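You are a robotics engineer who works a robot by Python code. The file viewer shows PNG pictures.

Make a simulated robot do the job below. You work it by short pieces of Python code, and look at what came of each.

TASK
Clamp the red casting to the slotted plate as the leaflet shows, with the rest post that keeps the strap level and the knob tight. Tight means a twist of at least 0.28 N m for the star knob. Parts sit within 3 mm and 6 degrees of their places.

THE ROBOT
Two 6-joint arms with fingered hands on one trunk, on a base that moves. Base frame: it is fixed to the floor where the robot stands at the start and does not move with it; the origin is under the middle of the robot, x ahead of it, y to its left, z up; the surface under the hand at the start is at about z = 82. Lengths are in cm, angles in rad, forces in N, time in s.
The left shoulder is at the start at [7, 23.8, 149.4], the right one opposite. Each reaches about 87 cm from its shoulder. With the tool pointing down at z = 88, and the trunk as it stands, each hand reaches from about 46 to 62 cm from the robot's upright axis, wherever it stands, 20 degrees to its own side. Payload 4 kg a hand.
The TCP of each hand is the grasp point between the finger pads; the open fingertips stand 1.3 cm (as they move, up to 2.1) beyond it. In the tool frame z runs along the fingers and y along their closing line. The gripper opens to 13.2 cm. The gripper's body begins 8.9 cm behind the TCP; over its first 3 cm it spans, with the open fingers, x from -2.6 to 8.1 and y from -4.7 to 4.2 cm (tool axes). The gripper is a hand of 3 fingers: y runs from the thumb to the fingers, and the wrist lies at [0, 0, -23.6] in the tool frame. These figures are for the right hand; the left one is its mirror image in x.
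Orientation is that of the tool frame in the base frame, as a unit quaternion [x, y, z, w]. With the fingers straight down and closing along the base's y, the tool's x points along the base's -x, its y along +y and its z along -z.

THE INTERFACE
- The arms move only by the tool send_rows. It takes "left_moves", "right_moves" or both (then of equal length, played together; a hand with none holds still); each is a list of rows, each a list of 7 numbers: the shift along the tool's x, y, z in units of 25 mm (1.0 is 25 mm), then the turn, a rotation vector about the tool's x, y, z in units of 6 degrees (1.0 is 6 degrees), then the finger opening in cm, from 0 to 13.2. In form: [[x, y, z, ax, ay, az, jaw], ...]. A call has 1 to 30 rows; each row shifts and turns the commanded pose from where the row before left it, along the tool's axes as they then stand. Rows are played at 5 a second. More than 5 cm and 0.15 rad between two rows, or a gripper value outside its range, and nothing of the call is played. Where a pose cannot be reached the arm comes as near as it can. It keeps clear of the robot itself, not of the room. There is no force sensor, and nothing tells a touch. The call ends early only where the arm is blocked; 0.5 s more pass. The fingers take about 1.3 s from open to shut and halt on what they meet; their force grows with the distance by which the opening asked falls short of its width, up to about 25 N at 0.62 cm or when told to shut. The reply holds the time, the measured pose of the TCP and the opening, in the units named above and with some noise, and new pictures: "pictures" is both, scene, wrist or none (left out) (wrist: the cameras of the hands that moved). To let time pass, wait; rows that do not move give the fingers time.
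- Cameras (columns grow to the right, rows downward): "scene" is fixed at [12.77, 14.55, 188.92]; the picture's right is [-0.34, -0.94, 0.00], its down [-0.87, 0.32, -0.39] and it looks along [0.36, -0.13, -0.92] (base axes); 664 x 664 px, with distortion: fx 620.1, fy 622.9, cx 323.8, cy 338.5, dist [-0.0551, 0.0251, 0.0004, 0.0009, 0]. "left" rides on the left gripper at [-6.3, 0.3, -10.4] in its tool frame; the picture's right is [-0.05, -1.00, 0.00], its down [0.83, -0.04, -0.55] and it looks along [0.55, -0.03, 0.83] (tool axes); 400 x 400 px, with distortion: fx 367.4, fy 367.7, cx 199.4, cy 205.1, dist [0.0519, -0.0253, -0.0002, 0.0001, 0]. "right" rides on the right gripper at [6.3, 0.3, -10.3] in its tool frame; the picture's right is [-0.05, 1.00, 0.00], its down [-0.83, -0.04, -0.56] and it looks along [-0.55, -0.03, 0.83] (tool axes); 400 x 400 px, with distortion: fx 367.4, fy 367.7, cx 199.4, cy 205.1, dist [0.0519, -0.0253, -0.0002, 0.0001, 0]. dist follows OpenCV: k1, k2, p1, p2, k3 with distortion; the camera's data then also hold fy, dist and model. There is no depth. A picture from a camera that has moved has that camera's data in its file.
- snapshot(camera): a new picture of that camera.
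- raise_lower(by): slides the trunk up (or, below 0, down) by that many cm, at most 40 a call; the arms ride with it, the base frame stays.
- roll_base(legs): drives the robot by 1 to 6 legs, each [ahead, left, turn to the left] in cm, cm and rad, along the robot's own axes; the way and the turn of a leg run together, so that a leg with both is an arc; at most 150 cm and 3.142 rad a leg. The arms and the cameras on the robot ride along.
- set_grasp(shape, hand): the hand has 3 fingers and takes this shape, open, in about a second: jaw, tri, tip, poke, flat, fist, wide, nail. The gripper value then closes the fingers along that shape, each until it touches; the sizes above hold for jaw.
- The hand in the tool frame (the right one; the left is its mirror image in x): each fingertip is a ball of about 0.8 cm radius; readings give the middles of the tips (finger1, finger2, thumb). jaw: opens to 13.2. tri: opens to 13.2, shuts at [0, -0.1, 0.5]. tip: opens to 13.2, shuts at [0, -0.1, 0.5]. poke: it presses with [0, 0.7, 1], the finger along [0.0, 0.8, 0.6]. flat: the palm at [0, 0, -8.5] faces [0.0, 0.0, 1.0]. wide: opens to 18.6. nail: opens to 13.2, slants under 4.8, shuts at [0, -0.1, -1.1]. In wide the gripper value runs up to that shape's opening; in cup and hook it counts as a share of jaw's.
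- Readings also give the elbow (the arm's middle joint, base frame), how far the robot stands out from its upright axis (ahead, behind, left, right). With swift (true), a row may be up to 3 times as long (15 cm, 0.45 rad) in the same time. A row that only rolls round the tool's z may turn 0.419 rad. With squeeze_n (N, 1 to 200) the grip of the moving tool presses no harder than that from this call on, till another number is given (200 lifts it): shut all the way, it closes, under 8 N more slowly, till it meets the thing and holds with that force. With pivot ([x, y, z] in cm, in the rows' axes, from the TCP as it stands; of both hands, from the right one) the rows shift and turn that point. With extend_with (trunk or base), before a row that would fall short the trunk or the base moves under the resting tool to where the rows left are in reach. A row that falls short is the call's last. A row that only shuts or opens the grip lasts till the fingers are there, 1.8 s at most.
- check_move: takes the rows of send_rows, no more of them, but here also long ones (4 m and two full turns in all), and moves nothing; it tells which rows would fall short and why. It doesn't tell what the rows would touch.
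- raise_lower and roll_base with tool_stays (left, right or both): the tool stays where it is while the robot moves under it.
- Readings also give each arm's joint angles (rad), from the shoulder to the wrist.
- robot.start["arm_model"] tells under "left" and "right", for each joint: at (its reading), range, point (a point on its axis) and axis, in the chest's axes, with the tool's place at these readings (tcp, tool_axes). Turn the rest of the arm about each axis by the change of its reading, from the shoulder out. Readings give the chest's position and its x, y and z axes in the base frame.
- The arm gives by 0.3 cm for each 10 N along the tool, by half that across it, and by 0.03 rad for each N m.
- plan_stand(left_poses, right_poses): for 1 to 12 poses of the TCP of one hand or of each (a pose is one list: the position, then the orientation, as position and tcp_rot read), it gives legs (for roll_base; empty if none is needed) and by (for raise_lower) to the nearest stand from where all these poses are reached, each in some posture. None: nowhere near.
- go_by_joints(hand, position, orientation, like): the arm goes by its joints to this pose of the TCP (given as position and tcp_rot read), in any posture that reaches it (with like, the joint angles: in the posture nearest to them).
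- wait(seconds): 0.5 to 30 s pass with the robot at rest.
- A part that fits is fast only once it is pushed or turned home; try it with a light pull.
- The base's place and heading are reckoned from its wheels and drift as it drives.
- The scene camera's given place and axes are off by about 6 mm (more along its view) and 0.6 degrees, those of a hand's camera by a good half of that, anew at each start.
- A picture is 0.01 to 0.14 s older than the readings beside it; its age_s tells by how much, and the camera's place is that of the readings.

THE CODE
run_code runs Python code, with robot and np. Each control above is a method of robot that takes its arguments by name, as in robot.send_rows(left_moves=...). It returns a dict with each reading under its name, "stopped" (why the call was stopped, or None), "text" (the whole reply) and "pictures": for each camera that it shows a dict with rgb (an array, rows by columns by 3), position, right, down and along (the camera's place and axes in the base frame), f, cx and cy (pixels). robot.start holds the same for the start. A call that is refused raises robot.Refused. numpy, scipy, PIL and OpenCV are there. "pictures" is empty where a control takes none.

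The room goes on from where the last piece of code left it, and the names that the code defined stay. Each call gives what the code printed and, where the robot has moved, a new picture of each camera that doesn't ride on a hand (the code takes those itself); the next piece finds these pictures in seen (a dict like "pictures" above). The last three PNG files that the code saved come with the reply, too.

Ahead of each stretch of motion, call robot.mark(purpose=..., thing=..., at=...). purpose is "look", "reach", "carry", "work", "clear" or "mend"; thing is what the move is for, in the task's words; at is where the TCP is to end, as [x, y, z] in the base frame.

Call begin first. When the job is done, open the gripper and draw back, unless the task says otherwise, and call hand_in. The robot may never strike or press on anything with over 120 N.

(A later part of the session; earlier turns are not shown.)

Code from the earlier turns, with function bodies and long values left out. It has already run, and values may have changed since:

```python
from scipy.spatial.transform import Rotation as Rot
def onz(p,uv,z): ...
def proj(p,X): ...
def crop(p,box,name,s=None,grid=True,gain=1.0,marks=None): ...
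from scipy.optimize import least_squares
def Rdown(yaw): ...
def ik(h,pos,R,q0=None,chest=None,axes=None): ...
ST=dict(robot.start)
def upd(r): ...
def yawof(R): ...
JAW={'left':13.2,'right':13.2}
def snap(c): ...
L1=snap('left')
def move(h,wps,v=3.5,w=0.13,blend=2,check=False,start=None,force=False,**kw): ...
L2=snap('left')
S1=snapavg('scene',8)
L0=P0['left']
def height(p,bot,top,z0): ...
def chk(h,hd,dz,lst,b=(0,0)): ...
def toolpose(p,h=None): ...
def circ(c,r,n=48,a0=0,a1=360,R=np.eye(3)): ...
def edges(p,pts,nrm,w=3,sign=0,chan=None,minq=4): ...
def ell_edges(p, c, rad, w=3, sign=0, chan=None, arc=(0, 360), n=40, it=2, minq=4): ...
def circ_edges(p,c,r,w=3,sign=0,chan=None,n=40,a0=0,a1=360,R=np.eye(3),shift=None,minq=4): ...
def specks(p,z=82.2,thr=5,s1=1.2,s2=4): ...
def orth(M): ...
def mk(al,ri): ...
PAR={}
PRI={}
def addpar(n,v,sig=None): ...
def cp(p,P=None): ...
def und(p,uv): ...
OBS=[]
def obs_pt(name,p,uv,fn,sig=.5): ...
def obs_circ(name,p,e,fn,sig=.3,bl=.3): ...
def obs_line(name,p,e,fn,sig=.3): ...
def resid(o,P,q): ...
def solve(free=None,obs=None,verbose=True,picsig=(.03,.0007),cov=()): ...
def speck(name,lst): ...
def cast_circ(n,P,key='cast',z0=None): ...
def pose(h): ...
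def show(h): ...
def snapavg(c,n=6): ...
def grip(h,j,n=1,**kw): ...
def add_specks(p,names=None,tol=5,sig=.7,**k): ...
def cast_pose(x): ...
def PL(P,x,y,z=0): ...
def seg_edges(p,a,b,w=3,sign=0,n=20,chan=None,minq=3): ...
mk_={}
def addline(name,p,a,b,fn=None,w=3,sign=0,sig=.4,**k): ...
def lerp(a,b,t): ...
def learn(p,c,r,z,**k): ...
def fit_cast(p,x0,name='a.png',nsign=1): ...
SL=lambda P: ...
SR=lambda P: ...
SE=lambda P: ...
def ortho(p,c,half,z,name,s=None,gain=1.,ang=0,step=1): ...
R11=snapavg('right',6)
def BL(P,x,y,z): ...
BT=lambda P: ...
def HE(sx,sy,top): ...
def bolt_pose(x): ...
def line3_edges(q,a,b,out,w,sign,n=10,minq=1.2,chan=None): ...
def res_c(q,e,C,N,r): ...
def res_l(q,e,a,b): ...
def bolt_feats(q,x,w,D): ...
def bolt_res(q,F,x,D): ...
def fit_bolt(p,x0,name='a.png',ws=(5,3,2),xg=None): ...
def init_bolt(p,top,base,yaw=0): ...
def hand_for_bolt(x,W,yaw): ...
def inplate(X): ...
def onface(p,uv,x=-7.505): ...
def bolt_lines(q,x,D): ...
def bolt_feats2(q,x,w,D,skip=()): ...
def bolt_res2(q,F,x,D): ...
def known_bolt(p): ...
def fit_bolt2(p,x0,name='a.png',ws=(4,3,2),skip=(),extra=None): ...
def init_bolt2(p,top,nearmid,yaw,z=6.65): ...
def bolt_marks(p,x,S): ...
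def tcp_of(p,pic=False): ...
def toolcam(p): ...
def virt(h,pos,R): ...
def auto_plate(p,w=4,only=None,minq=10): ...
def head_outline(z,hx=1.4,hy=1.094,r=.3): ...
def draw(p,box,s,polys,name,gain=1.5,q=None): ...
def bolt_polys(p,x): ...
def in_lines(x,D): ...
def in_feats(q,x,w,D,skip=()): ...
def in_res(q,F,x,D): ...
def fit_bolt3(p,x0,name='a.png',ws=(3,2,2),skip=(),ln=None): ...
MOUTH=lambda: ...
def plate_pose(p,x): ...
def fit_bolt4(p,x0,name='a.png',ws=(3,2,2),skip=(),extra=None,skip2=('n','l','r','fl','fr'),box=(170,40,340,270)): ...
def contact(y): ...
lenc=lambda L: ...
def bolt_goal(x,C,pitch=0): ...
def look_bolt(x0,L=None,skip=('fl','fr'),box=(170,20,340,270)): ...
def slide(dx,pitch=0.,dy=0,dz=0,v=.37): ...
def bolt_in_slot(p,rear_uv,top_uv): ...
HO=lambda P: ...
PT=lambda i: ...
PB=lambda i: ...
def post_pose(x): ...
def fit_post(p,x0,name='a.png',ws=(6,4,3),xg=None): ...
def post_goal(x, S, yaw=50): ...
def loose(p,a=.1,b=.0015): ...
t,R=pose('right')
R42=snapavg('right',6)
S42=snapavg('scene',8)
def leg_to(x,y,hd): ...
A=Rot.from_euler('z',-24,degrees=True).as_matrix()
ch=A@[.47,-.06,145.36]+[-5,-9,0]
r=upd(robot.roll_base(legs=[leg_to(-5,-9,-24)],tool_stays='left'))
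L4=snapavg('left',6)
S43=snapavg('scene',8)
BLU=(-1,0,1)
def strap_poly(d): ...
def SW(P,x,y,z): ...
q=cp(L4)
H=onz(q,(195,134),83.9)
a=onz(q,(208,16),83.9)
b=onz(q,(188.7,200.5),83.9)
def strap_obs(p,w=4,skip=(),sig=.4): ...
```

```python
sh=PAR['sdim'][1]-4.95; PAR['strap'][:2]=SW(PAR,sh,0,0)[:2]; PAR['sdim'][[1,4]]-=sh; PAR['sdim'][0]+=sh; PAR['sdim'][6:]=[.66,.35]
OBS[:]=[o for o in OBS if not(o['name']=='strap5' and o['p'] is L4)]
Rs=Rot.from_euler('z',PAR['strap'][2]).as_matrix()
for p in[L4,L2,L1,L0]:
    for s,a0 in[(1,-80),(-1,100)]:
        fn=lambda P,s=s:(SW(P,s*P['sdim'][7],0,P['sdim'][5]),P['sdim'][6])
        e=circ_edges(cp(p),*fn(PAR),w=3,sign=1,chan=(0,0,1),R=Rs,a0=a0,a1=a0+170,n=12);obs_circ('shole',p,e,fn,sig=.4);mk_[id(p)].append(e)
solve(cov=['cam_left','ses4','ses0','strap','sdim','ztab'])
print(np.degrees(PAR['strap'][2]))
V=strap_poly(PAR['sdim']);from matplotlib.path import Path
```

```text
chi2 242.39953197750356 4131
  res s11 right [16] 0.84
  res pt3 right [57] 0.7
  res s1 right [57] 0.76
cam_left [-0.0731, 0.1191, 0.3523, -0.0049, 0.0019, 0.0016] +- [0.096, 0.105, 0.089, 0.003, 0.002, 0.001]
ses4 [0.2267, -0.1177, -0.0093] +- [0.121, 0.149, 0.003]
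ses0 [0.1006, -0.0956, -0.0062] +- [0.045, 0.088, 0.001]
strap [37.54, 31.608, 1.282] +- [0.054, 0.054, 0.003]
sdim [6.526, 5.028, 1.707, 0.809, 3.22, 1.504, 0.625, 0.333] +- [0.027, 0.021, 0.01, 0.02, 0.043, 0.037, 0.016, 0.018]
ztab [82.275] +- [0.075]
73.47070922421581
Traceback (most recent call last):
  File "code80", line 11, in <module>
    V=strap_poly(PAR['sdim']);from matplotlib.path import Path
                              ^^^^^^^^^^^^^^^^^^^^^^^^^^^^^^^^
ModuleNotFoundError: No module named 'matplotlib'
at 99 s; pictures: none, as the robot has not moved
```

```python
JAW['left']=8.0
Rt=Rdown(np.degrees(PAR['strap'][2])-180); tg=SW(PAR,-1.2,0,1.36)
r=move('left',[(tg+[0,0,4],Rt,6.2,2.5),(tg,Rt,5.2,1.3)],start=tcp_of(L4,True),squeeze_n=14)
L5=snapavg('left',6);loose(L5,.06,.001);strap_obs(L5,5,skip=(5,))
Rs=Rot.from_euler('z',PAR['strap'][2]).as_matrix()
for s,a0 in[(1,-80),(-1,100)]:
    fn=lambda P,s=s:(SW(P,s*P['sdim'][7],0,P['sdim'][5]),P['sdim'][6])
    e=circ_edges(cp(L5),*fn(PAR),w=6,sign=1,chan=(0,0,1),R=Rs,a0=a0,a1=a0+170,n=12);obs_circ('shole',L5,e,fn,sig=.5,bl=.8);mk_[id(L5)].append(e)
solve(cov=['cam_left','strap','sdim'])
t,R=tcp_of(L5,True);print('hole top in tool',R.T@(SW(PAR,0,0,PAR['sdim'][5])-t),'table z in tool',t[2]-PAR['ztab'],ST['left_fingertips'])
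crop(L5,(0,0,400,400),'a.png',s=3,marks=np.vstack(mk_[id(L5)]))
```

```text
left [37.21 30.58 83.76] yaw -106.5 z-axis [0.0, 0.003, -1.0] read [36.89, 30.96, 83.7] grip 5.19 q [-0.408, 0.709, 0.0, 1.574, 0.705, -1.164, 0.005] t 100.7
chi2 277.16425446745905 4218
  res s11 right [16] 0.84
  res pt3 right [57] 0.7
  res s1 right [57] 0.76
  res shole left [70] 1.07
cam_left [-0.1138, 0.107, 0.3766, -0.0049, 0.0027, 0.0017] +- [0.091, 0.09, 0.083, 0.002, 0.002, 0.001]
strap [37.538, 31.578, 1.283] +- [0.054, 0.051, 0.003]
sdim [6.511, 5.033, 1.7, 0.8, 3.229, 1.514, 0.634, 0.32] +- [0.026, 0.02, 0.008, 0.015, 0.03, 0.036, 0.013, 0.013]
hole top in tool [ 1.08 -0.04 -0.08] table z in tool [1.44] [[-1.27, 3.39, 0.53], [1.27, 3.4, 0.51], [0.03, -3.46, 0.41]]
at 101 s; pictures: scene, a.png
```

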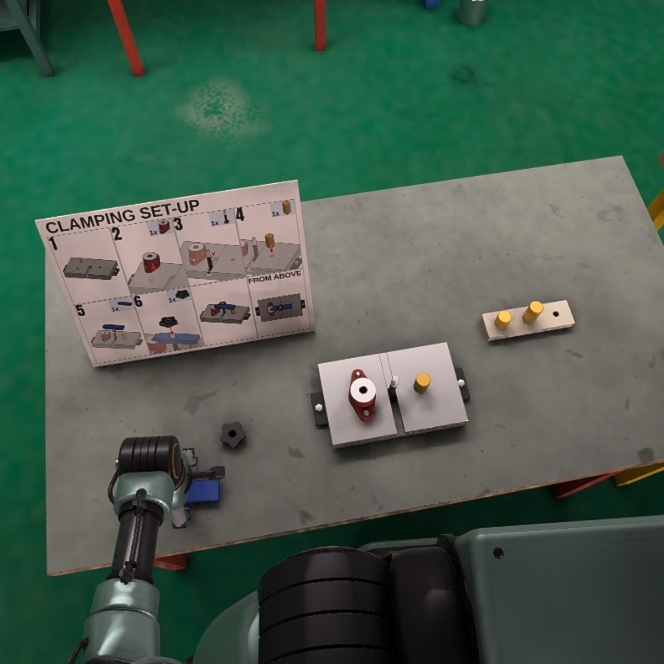

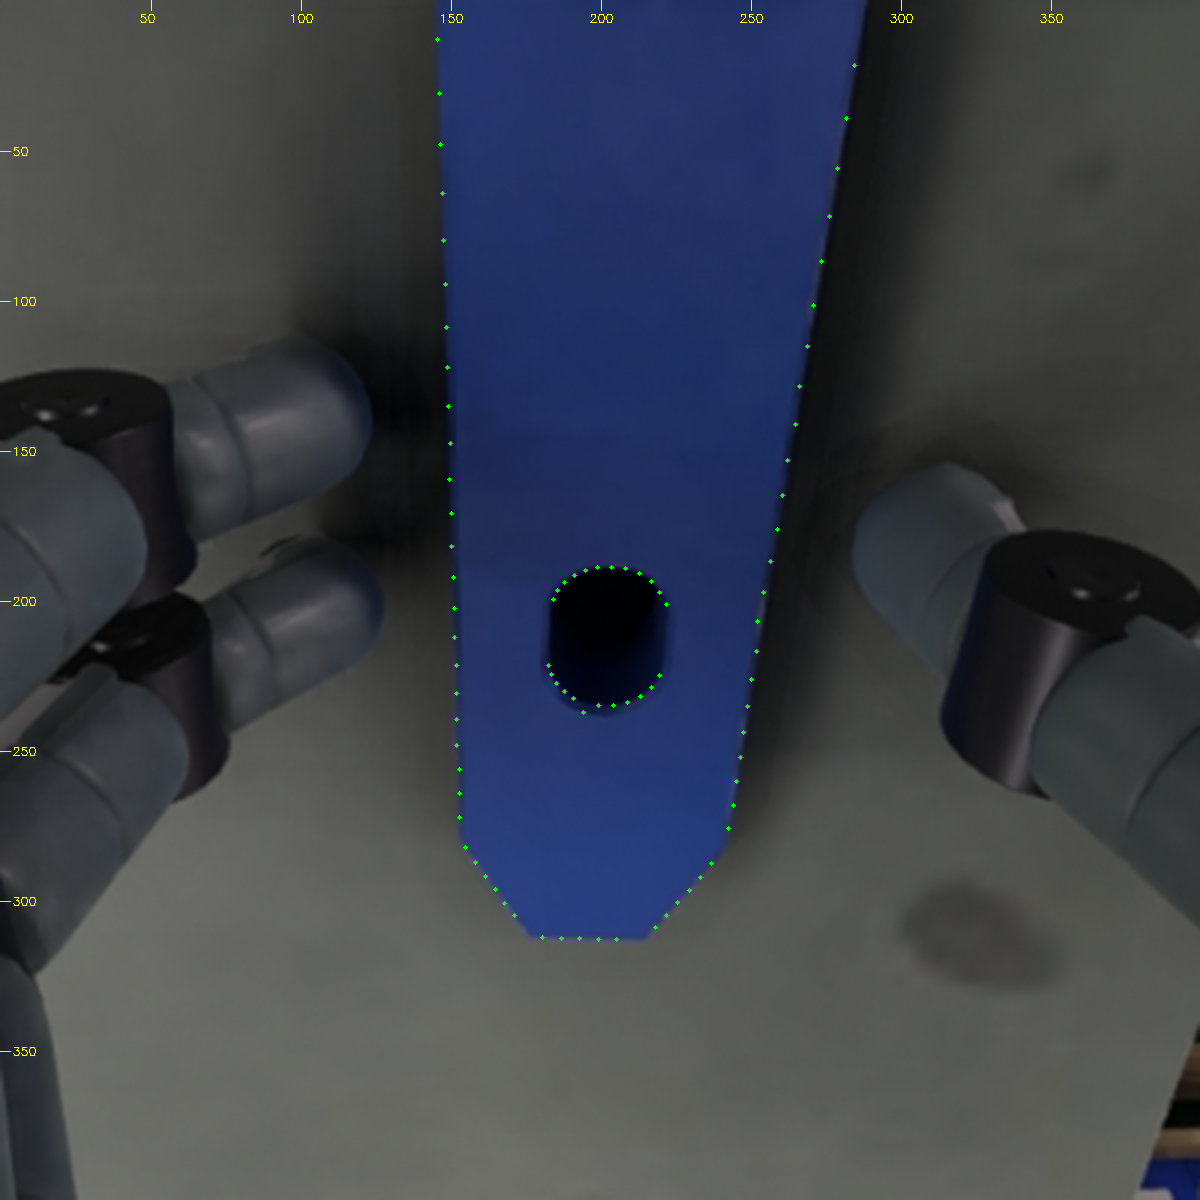

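```python
r=upd(robot.send_rows(left_moves=[[0,0,.1/2.5,0,0,0,4.2],[0,0,0,0,0,0,2.8]],squeeze_n=14));JAW['left']=2.8;show('left');print(ST['left_fingertips'])
def strap_pose(x): return np.array(x[:3]),Rot.from_rotvec([x[3],x[4],0]).as_matrix()@Rot.from_rotvec([0,0,x[5]]).as_matrix()@np.diag([1.,-1,-1])  # origin: hole centre on the top face
def fit_strap(p,x0,name='a.png',ws=(8,4,3)):
    q=toolcam(p);x=np.array(x0,float);d=PAR['sdim'];V=strap_poly(d)
    segs=[(0,.36,.5),(0,.85,.96),(1,.15,.85),(2,.15,.85),(3,.15,.85),(4,.04,.15),(4,.55,.66)]
    segs=[(0,.22,.42),(0,.78,.96),(1,.15,.85),(2,.15,.85),(3,.15,.85),(4,.04,.22),(4,.64,.78)]
    def ln(x,i):
        c,R=strap_pose(x);return c+R@np.r_[V[i],-.05],c+R@np.r_[V[(i+1)%6],-.05],R
    for w in ws:
        F=[]
        for i,a,b in segs:
            A_,B_,R=ln(x,i);dd=V[(i+1)%6]-V[i];F.append((i,line3_edges(q,lerp(A_,B_,a),lerp(A_,B_,b),R@np.array([dd[1],-dd[0],0])/np.linalg.norm(dd),w,-1,n=8,minq=3,chan=BLU)))
        c,R=strap_pose(x);eh=circ_edges(q,c-R[:,0]*d[7],d[6],w=w,sign=1,chan=BLU,R=R,a0=100,a1=270,n=10)
        def f(y):
            c,R=strap_pose(y[:6]);return np.r_[np.concatenate([res_l(q,e,*ln(y[:6],i)[:2]) for i,e in F]),(res_c(q,eh,c-R[:,0]*d[7],R[:,2],d[6]+y[6]))*.6,y[6]/.02*.4]/.4
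        s=least_squares(f,np.r_[x,0],loss='soft_l1');x=s.x[:6]
    c,R=strap_pose(x);t,Rt=tcp_of(p,True);W=Rot.from_euler('z',-PAR['plate'][3]-np.pi/2).as_matrix()@Rt@R
    if name: crop(p,(0,0,400,400),name,s=3,marks=np.vstack([e for i,e in F if len(e)]+[eh]))
    print('hole',c,'tilt',np.degrees(x[3:5]),'yaw %.1f'%np.degrees(x[5]),'rms %.2f'%(np.sqrt(np.mean(s.fun**2))*.4),'| plate: hole underside',inplate(t+Rt@(c-R[:,2]*d[5])),'rot',np.degrees(Rot.from_matrix(W).as_rotvec()));return x
xs5=fit_strap(L5,[1.08,-.04,-.08,0,0,0],None)
L6=snapavg('left',6);xs6=fit_strap(L6,xs5+[0,0,-.1,0,0,0],None)
robot.mark(purpose='carry',thing='strap',at=[40.9,-9.6,90.6])
t,R=pose('left')
r=move('left',[(t+[0,0,2],R,2.8,.6)],blend=1,start=(t,R))
L7=snapavg('left',6);print(ST['left_fingertips']);xs7=fit_strap(L7,xs6,'a.png')
```

```text
left [37.14 30.5  83.74] yaw -106.4 z-axis [0.001, 0.003, -1.0] read [36.71, 30.97, 83.51] grip 3.26 q [-0.41, 0.705, 0.0, 1.573, 0.702, -1.161, 0.003] t 102.4
[[-1.11, 2.44, 0.55], [1.22, 2.41, 0.55], [0.05, -2.2, 0.32]]
hole [ 1.08 -0.04 -0.08] tilt [-0.27 -0.09] yaw 0.0 rms 0.18 | plate: hole underside [-10.47  38.86  -3.09] rot [-0.26 -0.03 -6.54]
hole [ 1.12  0.03 -0.22] tilt [-0.06 -0.07] yaw 0.1 rms 0.25 | plate: hole underside [-10.51  38.83  -2.92] rot [-0.06 -0.12 -6.57]
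left [37.14 30.55 85.72] yaw -106.5 z-axis [-0.001, 0.002, -1.0] read [36.64, 30.87, 85.51] grip 3.14 q [-0.45, 0.768, 0.0, 1.648, 0.742, -1.176, 0.061] t 103.7
[[-1.18, 2.24, 0.52], [1.2, 2.22, 0.45], [-0.02, -2.3, 0.37]]
hole [ 1.13 -0.02 -0.11] tilt [ 0.25 -0.31] yaw 0.1 rms 0.28 | plate: hole underside [-10.59  38.89  -1.05] rot [ 0.33  0.17 -6.62]
at 104 s; pictures: scene, a.png
```

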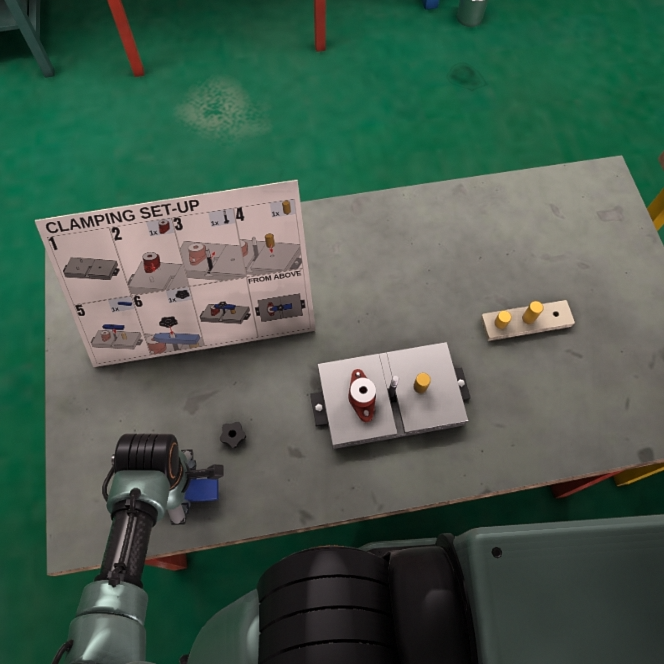

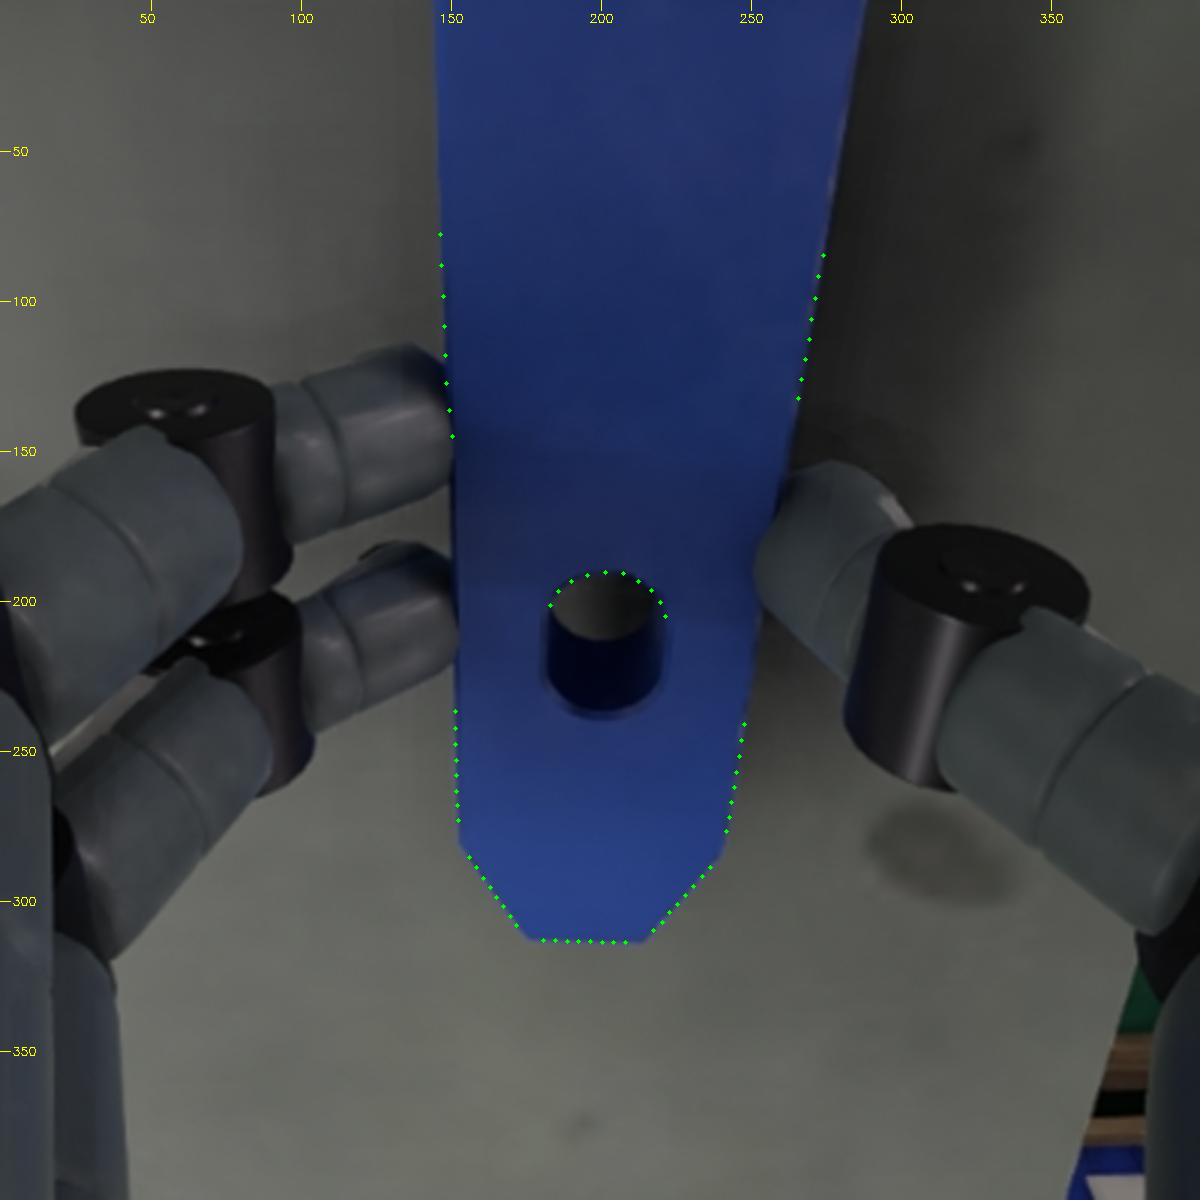

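```python
t,R=pose('left')
r=move('left',[((37.6,27,89),Rdown(-104),2.8),((39,14,95.5),Rdown(-92),2.8)],v=3,start=(t,R))
r=upd(robot.roll_base(legs=[leg_to(-5,-10,-25)]));print(r['stopped'],ST['robot x, y, heading'],ST['left_position'],ST['right_position'],ST['left_joint angles'],r['text'][-80:])
SES=5;addpar('ses5',PAR['ses4'],[.5,.5,.01])
L8=snapavg('left',6);xs8=fit_strap(L8,xs7,'a.png')
```

```text
left [38.99 13.88 95.48] yaw -92.0 z-axis [-0.001, -0.003, -1.0] read [38.56, 14.51, 95.38] grip 3.12 q [-0.225, 0.363, 0.0, 2.026, 0.363, -1.77, 0.414] t 106.0
None [-4.81, -10.28, -0.44] [39.59, 3.53, 95.48] [12.01, -62.23, 98.06] [-0.227, 0.363, 0.0, 2.028, 0.363, -1.77, 0.414] : [[0.9052, -0.4249, -0.0015], [0.4249, 0.9052, 0.0018], [0.0006, -0.0023, 1.0]]
hole [ 1.14 -0.02 -0.05] tilt [ 0.17 -0.29] yaw 0.2 rms 0.27 | plate: hole underside [-3.18 12.22  8.65] rot [ 0.1   0.23 -1.31]
at 108 s; pictures: scene, a.png
```

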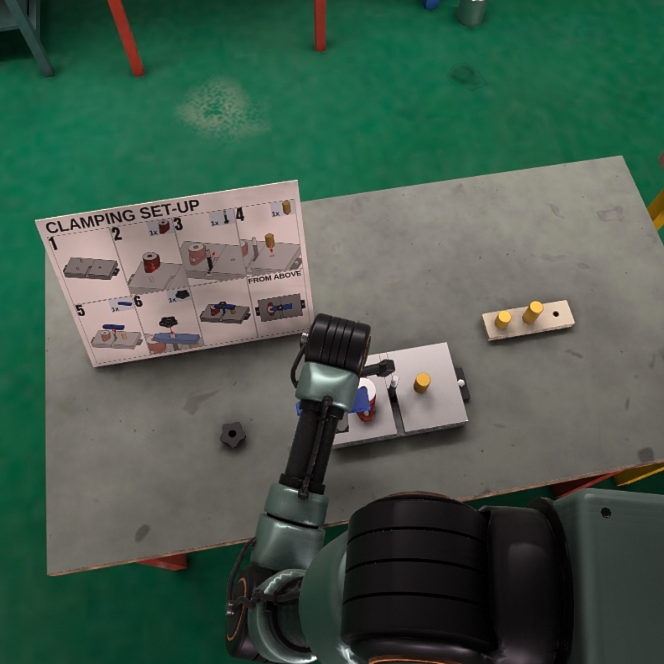

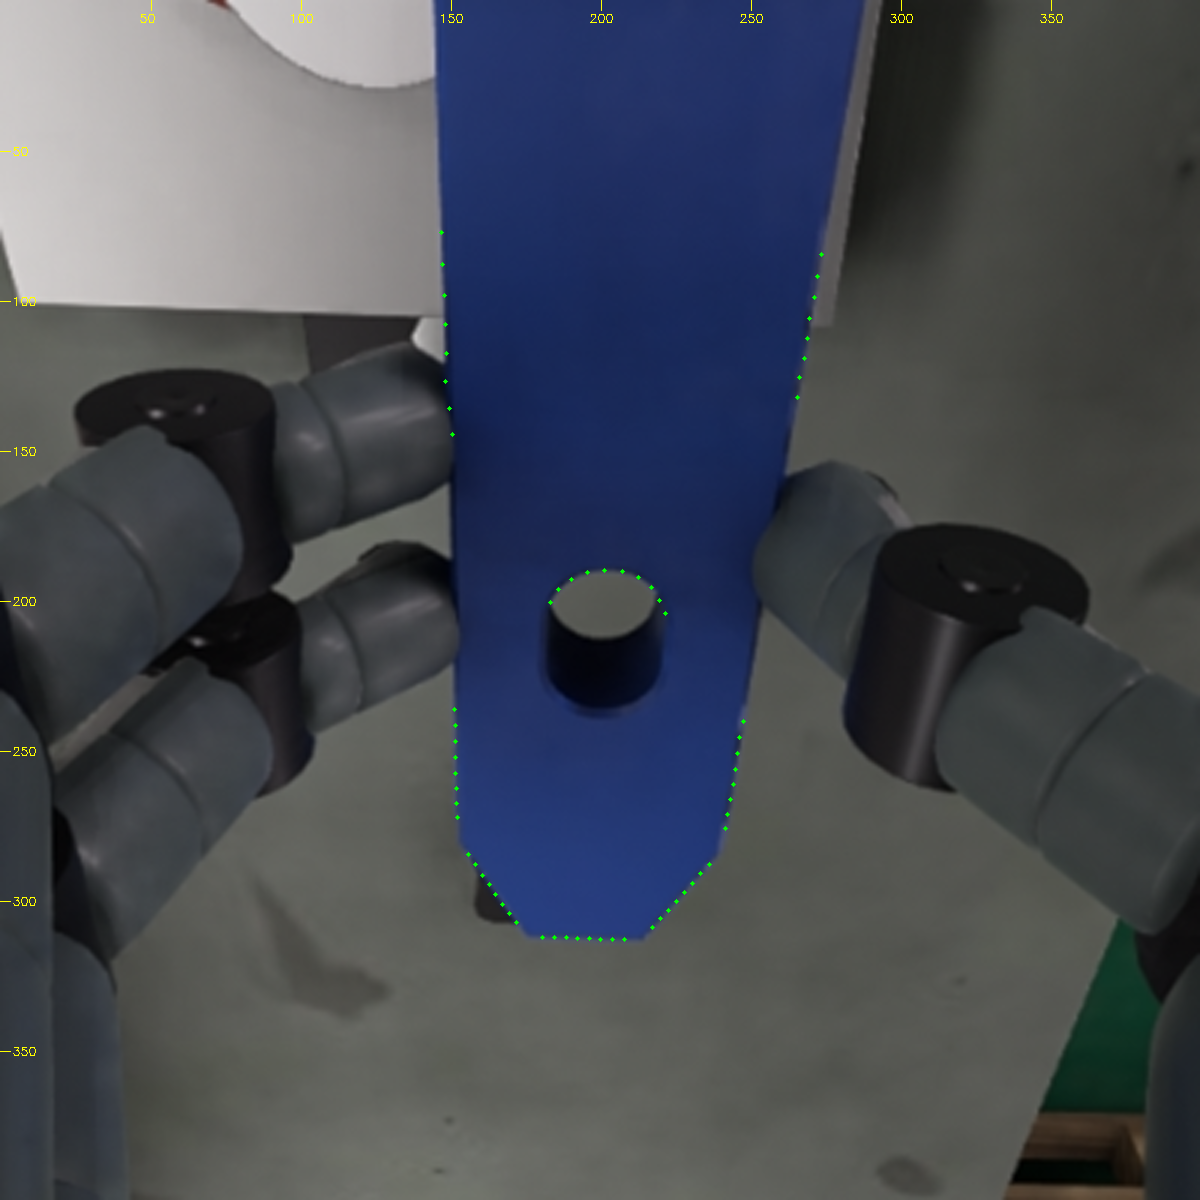

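```python
import inspect
show('left')
print(PAR.keys())
print(xs8)
```

```text
left [39.92  2.97 95.48] yaw -101.0 z-axis [0.002, 0.001, -1.0] read [39.59, 3.53, 95.48] grip 3.12 q [-0.227, 0.363, 0.0, 2.028, 0.363, -1.77, 0.414] t 107.6
dict_keys(['cam_right', 'cam_left', 'cam_scene', 'ses0', 'ztab', 's1', 's2', 's3', 's5', 's6', 's7', 's8', 's9', 's10', 's11', 's12', 's13', 's14', 's15', 's16', 's17', 's18', 'bl42top', 'bl43top', 'bl44top', 'bl45top', 'bl46bore', 'bl47bore', 'bl48bore', 'bl49big', 'bl50big', 'bl51small', 'bl52small', 'bl53small', 'pic140399743506944', 'pic140399727060032', 'pic140399734024128', 'pic140399990917440', 'pic140399727049856', 'pic140399734115968', 'big', 'small', 'top', 'bl51top', 'bl52bore', 'bl53big', 'pic140399727042240', 'plate', 'pdim', 'pin2', 'pin1', 'hole', 'bl70hole', 'pic140399734301248', 'slot', 'pic140399722844096', 'bolt', 'bdim', 'bl84btop', 'bl85btop', 'pic140399726449920', 'pic140399734076096', 'ses2', 'pic140400091671104', 'pic140399727065152', 'pic140399727244864', 'ses3', 'pic140399734085568', 'pic140399734256320', 'pic140399723159360', 'pic140399723155520', 'pic140399817801984', 'pic140399727060800', 'pic140399734223488', 'pic140399734063424', 'pic140399723153344', 'pic140399734066944', 'pic140399723278016', 'pic140399734247808', 'bl186hole', 'rack', 'post1', 'post2', 'post3', 'bl187pt3', 'bl188pt2', 'bl189pt1', 'bl190pb3', 'bl191pb2', 'bl192pt1', 'bl193pb1', 'bl194pt2', 'bl195pb2', 'bl196pt3', 'bl197pb3', 'pic140399722814272', 'bl200pt3', 'bl201pb3', 'pic140399723243328', 'pic140399727061376', 'bl208hole', 'pic140399722959104', 'pic140399723235520', 'ses4', 'strap', 'sdim', 'pic140399722964032', 'bl247shole', 'bl248shole', 'bl249shole', 'bl250shole', 'bl251shole', 'bl252shole', 'bl253shole', 'bl254shole', 'pic140399727057408',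 'bl260shole', 'bl261shole', 'ses5'])
[ 1.14 -0.02 -0.05  0.   -0.01  0.  ]
at 108 s; pictures: none, as the robot has not moved
```

```python
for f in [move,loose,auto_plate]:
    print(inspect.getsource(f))
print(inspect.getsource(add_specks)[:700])
print(PAR['bolt'],PAR['bdim'],PAR['pdim'],PAR['ses5'],PRI['ses5'])
crop(L8,(0,0,400,400),'a.png',s=2)
```

```text
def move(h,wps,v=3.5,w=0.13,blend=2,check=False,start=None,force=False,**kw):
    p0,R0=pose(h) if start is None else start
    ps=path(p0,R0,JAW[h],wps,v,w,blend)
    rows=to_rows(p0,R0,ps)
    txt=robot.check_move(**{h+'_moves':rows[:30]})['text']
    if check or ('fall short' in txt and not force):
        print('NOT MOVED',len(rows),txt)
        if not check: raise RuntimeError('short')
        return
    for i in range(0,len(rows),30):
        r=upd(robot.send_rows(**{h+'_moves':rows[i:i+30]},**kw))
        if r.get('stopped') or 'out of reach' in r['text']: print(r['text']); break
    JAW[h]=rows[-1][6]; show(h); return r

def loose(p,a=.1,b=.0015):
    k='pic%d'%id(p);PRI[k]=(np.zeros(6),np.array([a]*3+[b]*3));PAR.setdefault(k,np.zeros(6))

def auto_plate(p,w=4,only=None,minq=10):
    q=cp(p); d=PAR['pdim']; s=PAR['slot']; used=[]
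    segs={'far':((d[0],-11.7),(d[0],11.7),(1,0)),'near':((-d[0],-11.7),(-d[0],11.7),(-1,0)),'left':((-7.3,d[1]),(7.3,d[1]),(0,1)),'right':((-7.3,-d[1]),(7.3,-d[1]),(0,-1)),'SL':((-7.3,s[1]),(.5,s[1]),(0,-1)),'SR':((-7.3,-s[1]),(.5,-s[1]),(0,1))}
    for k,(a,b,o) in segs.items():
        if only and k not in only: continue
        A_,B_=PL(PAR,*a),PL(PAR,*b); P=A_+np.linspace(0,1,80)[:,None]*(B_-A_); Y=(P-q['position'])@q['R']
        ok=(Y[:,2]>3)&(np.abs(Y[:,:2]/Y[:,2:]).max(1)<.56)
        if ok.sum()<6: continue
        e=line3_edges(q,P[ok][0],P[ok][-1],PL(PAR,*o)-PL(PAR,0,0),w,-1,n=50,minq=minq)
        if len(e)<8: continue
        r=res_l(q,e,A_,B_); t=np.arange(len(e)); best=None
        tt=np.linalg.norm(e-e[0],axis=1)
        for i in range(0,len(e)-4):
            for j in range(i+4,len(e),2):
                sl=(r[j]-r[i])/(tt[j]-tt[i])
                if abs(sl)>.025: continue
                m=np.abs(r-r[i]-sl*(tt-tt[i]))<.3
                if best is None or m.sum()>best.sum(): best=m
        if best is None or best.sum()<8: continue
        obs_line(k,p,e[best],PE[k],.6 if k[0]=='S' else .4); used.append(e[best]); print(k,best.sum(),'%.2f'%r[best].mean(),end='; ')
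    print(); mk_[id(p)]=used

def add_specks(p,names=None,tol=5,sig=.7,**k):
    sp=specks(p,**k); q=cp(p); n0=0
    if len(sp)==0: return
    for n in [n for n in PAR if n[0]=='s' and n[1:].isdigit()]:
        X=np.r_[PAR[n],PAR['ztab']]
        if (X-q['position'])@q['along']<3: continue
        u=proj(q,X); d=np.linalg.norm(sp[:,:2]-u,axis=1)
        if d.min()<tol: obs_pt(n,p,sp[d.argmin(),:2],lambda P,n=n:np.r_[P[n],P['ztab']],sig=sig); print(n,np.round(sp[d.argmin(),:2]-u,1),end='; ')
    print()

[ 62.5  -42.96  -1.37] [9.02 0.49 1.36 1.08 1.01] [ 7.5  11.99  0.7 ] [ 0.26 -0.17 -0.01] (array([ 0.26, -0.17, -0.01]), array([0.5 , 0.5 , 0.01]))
at 108 s; pictures: a.png
```

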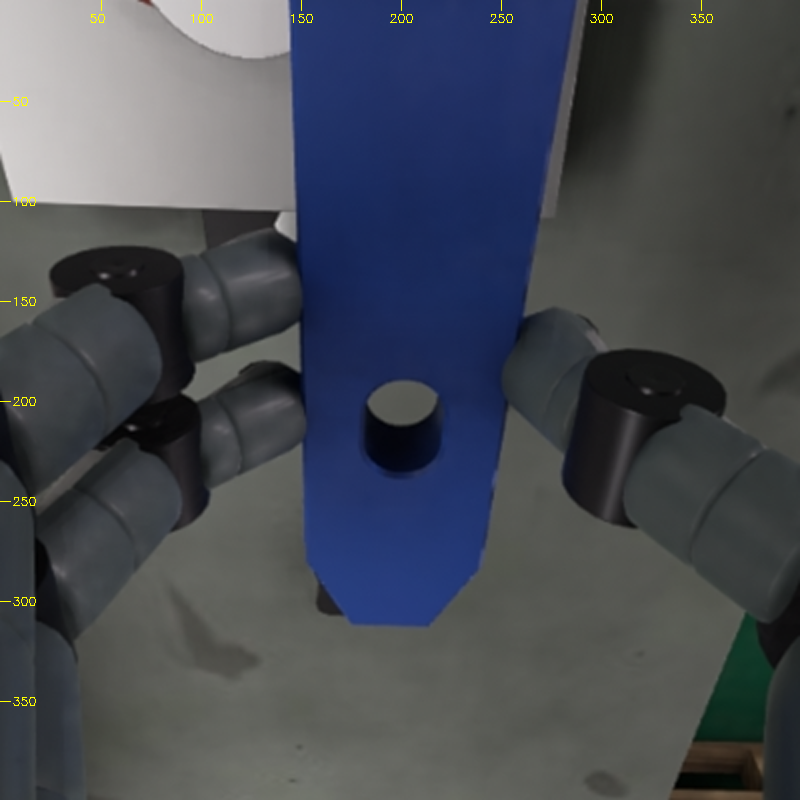

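```python
loose(L8); auto_plate(L8,w=7); add_specks(L8,tol=7)
q=cp(L8)
M=np.vstack(mk_[id(L8)]) if mk_[id(L8)] else np.zeros((0,2))
cor=proj(q,np.array([PL(PAR,7.5,11.99),PL(PAR,-7.5,11.99),PL(PAR,-7.5,8),PL(PAR,7.5,9)]))
print(cor)
crop(L8,(0,0,400,200),'a.png',s=3,marks=np.vstack([M,cor]))
print([ (o['name']) for o in OBS if o['p'] is L8])
print([k for k in PAR if k in('big','small','top')],PAR['big'],PAR['small'],PAR['top'])
```

```text
far 9 0.31; near 46 0.86; left 24 -2.16; 
s14 [0.9 0.9]; 
[[  5.73  97.83]
 [277.51 107.39]
 [290.19  28.21]
 [-10.59  38.2 ]]
['far', 'near', 'left', 's14']
['big', 'small', 'top'] [ 63.91 -24.77  83.42   0.52] [ 63.64 -17.6   83.44   0.43] [ 63.77 -21.39  86.27   2.18   0.7 ]
at 108 s; pictures: a.png
```

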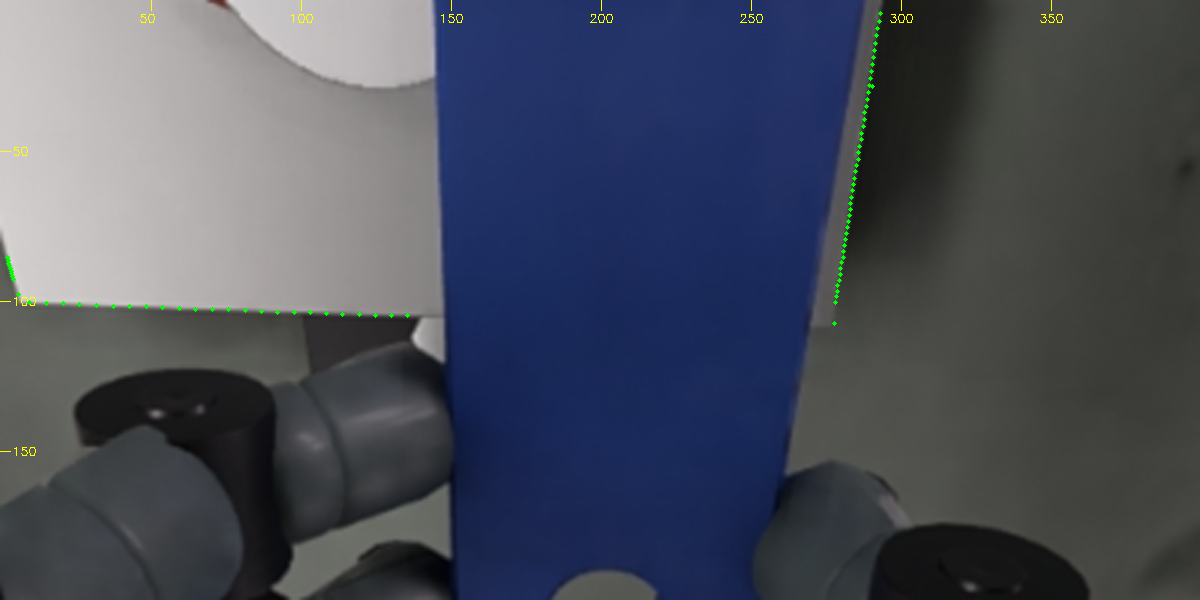

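```python
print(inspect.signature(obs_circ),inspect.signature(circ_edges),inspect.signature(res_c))
solve(verbose=False,cov=['ses5','plate','pic%d'%id(L8)])
q=cp(L8)
e=circ_edges(q,PL(PAR,0,5.4,3.95),2.18,w=5,sign=-1,a0=20,a1=150,n=30)
print(len(e))
crop(L8,(40,0,200,120),'a.png',s=6,marks=np.vstack([proj(q,circ(PL(PAR,0,5.4,3.95),2.18))]))
xs8=fit_strap(L8,xs8,'b.png')
```

```text
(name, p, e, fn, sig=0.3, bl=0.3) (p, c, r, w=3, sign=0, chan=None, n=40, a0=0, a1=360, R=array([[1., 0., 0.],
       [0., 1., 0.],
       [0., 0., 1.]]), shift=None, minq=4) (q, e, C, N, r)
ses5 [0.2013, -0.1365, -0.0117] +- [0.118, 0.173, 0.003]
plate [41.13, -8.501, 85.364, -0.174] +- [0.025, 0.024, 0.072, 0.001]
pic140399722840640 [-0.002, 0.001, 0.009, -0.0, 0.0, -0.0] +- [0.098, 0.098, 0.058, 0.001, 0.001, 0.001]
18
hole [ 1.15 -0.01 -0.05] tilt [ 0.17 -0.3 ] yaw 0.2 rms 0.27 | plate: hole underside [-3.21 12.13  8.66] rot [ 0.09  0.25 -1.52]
at 108 s; pictures: a.png, b.png
```

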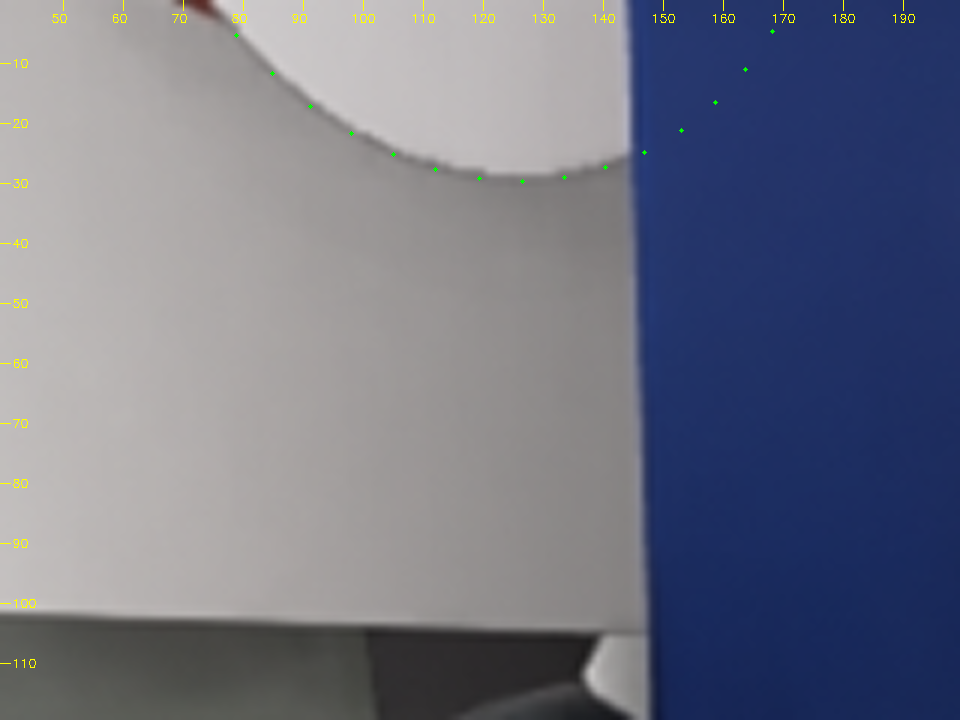

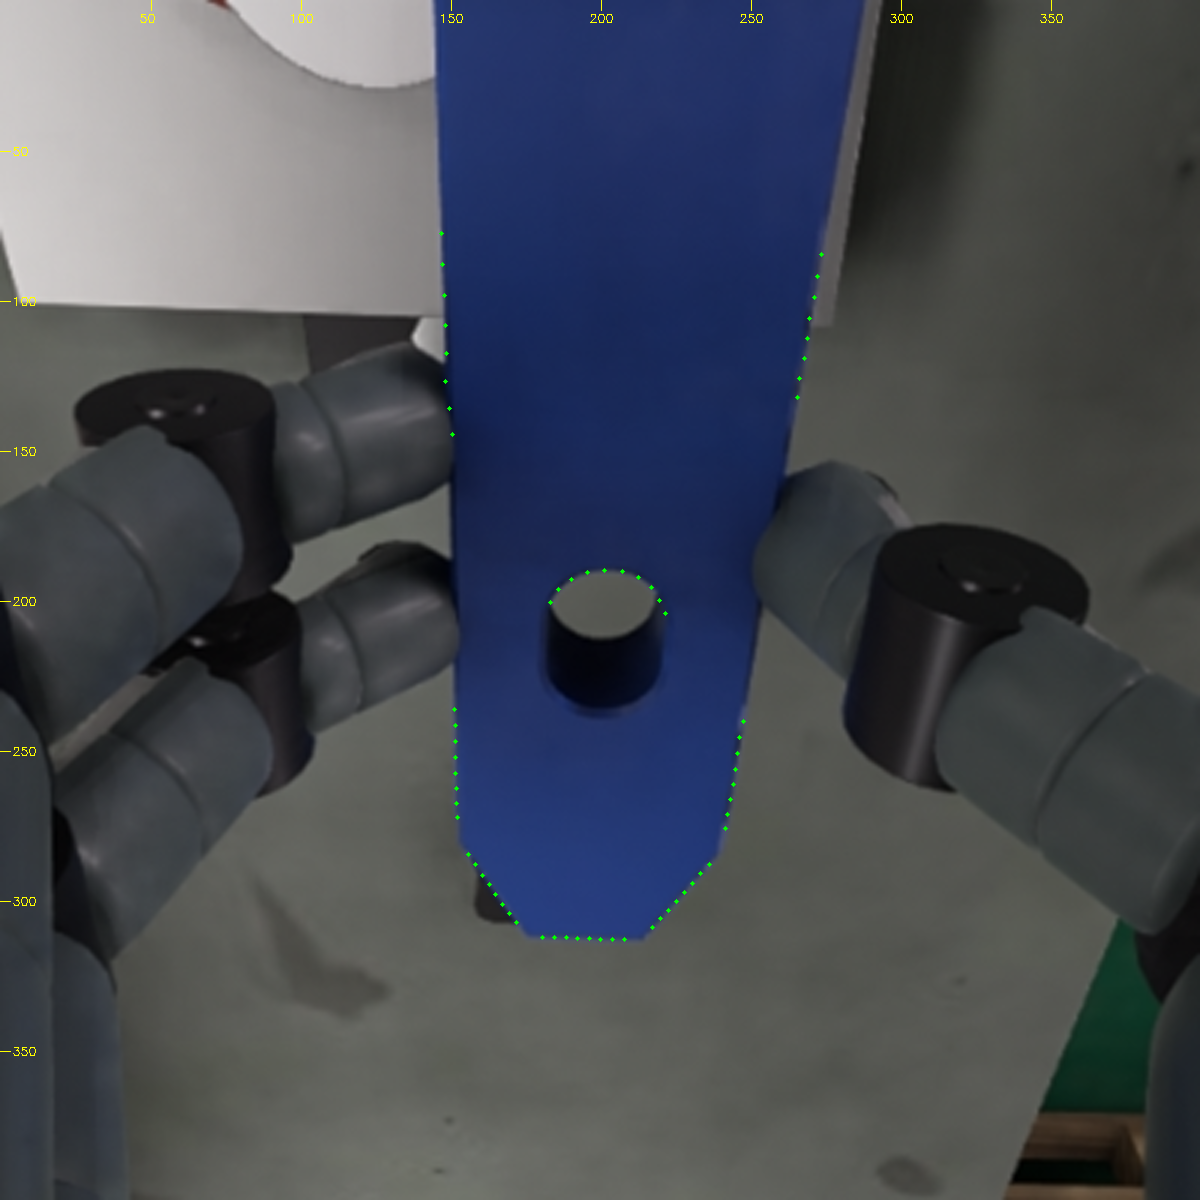

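```python
def strap_tcp(xs,x,y,z,dyaw=0):
    # TCP pose for the strap's hole underside at plate (x,y,z), strap square and level
    c,R=strap_pose(xs); Rw=Rot.from_euler('z',PAR['plate'][3]+np.pi/2+np.radians(dyaw)).as_matrix()
    Rt=Rw@R.T
    # keep the tool upright: only take the yaw
    Rt=Rdown(yawof(Rt))
    return PL(PAR,x,y,z)-Rt@(c-R[:,2]*PAR['sdim'][5]),Rt
p1,R1=strap_tcp(xs8,-0.3,1.2,8.3); p2,R2=strap_tcp(xs8,0.03,0.05,7.65)
print(p1,p2,yawof(R2))
robot.mark(purpose='carry',thing='strap',at=[float(v) for v in strap_tcp(xs8,0,0,3.95)[0]])
move('left',[(p1,R1,2.8),(p2,R2,2.8,1.0)],v=2.0,start=tcp_of(L8,True))
L9=snapavg('left',6); SC9=snapavg('scene',4)
crop(L9,(0,0,400,400),'a.png',s=3)
```

```text
[40.87 -8.4  95.12] [40.99 -9.59 94.47] -99.71752536549356
left [40.99 -9.52 94.66] yaw -99.8 z-axis [0.001, -0.001, -1.0] read [40.95, -8.95, 94.57] grip 3.12 q [-0.016, -0.126, 0.0, 1.833, -0.127, -1.81, 0.246] t 110.7
at 111 s; pictures: scene, a.png
```

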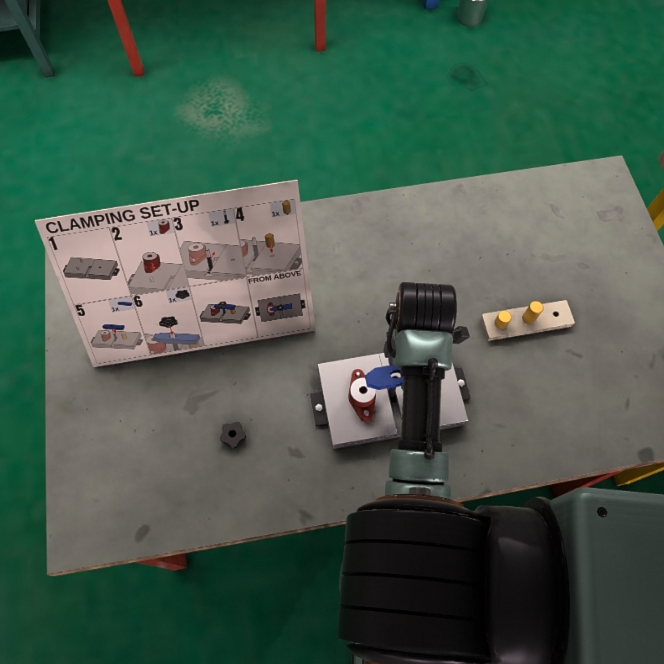

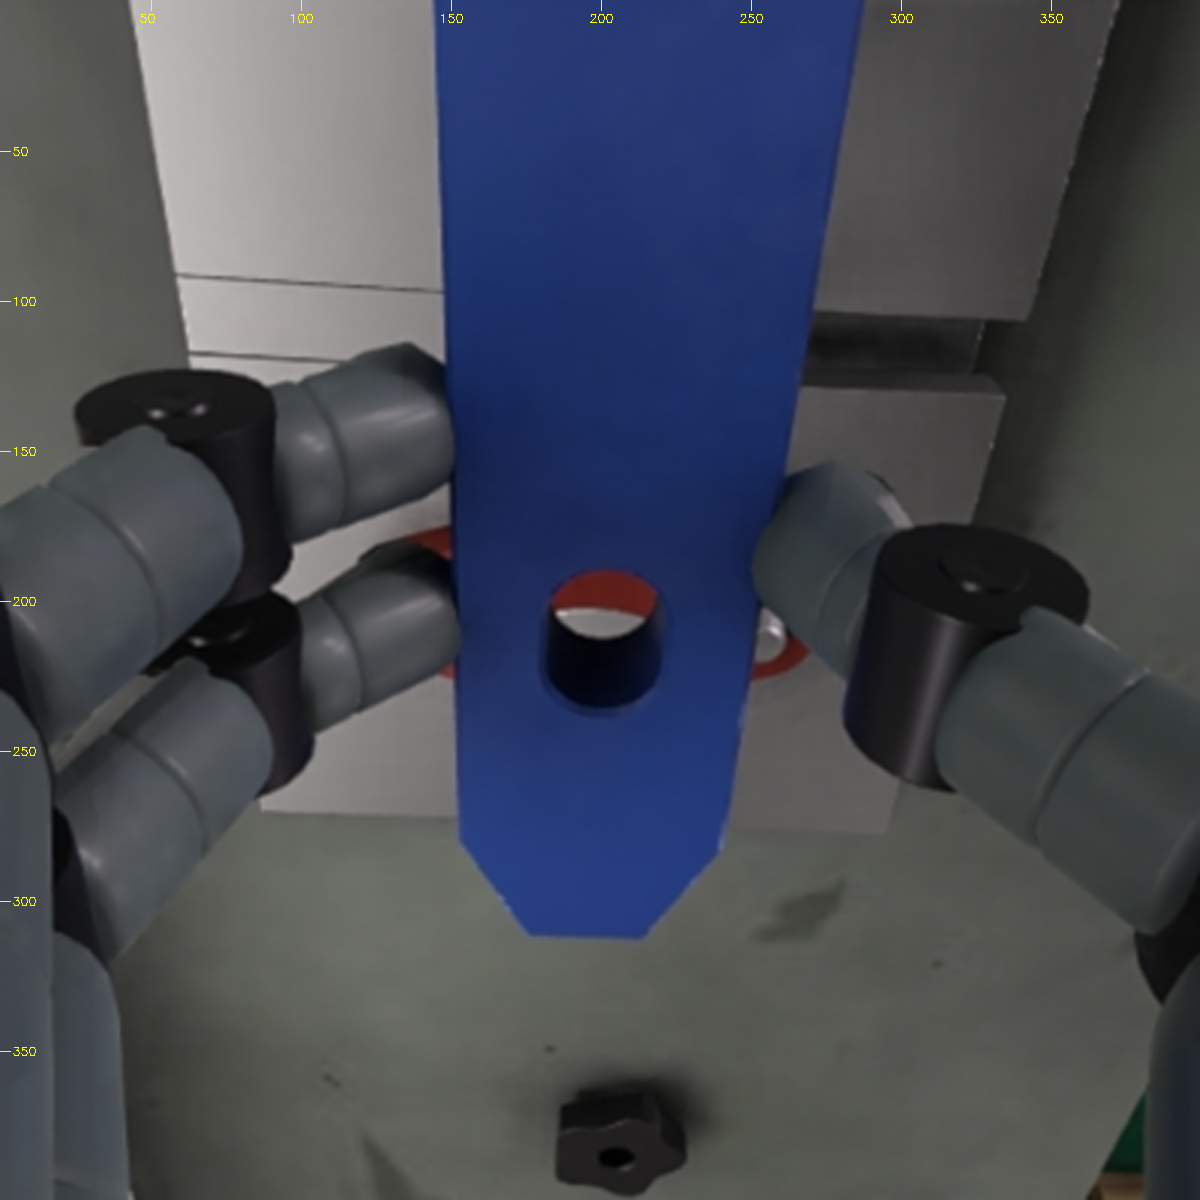

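```python
loose(L9); auto_plate(L9,w=4); add_specks(L9,tol=5)
solve(verbose=False,cov=['ses5','plate','pic%d'%id(L9)])
xs9=fit_strap(L9,xs8,None)
q=cp(L9)
crop(L9,(0,0,400,400),'a.png',s=3,marks=np.vstack(mk_[id(L9)]+[proj(q,circ(PL(PAR,0.03,0.05,7.0),.5)),proj(q,circ(PL(PAR,0,5.4,3.95),2.18))]))
crop(SC9,(340,340,430,430),'b.png',s=11,gain=1.3)
```

```text
far 18 0.27; near 19 -0.76; left 10 -0.61; SL 21 0.61; SR 23 0.25; 
s13 [-0.3  0.4]; s15 [0.1 0.2]; s16 [0.5 0. ]; 
ses5 [0.2028, -0.0975, -0.012] +- [0.093, 0.128, 0.002]
plate [41.128, -8.498, 85.365, -0.174] +- [0.025, 0.024, 0.071, 0.001]
pic140399723316032 [0.014, 0.015, -0.057, -0.0, 0.0, -0.0] +- [0.075, 0.074, 0.049, 0.001, 0.001, 0.001]
hole [ 1.16  0.   -0.03] tilt [ 0.19 -0.53] yaw 0.2 rms 0.28 | plate: hole underside [0.04 0.15 7.76] rot [ 0.12  0.59 -0.01]
at 111 s; pictures: a.png, b.png
```

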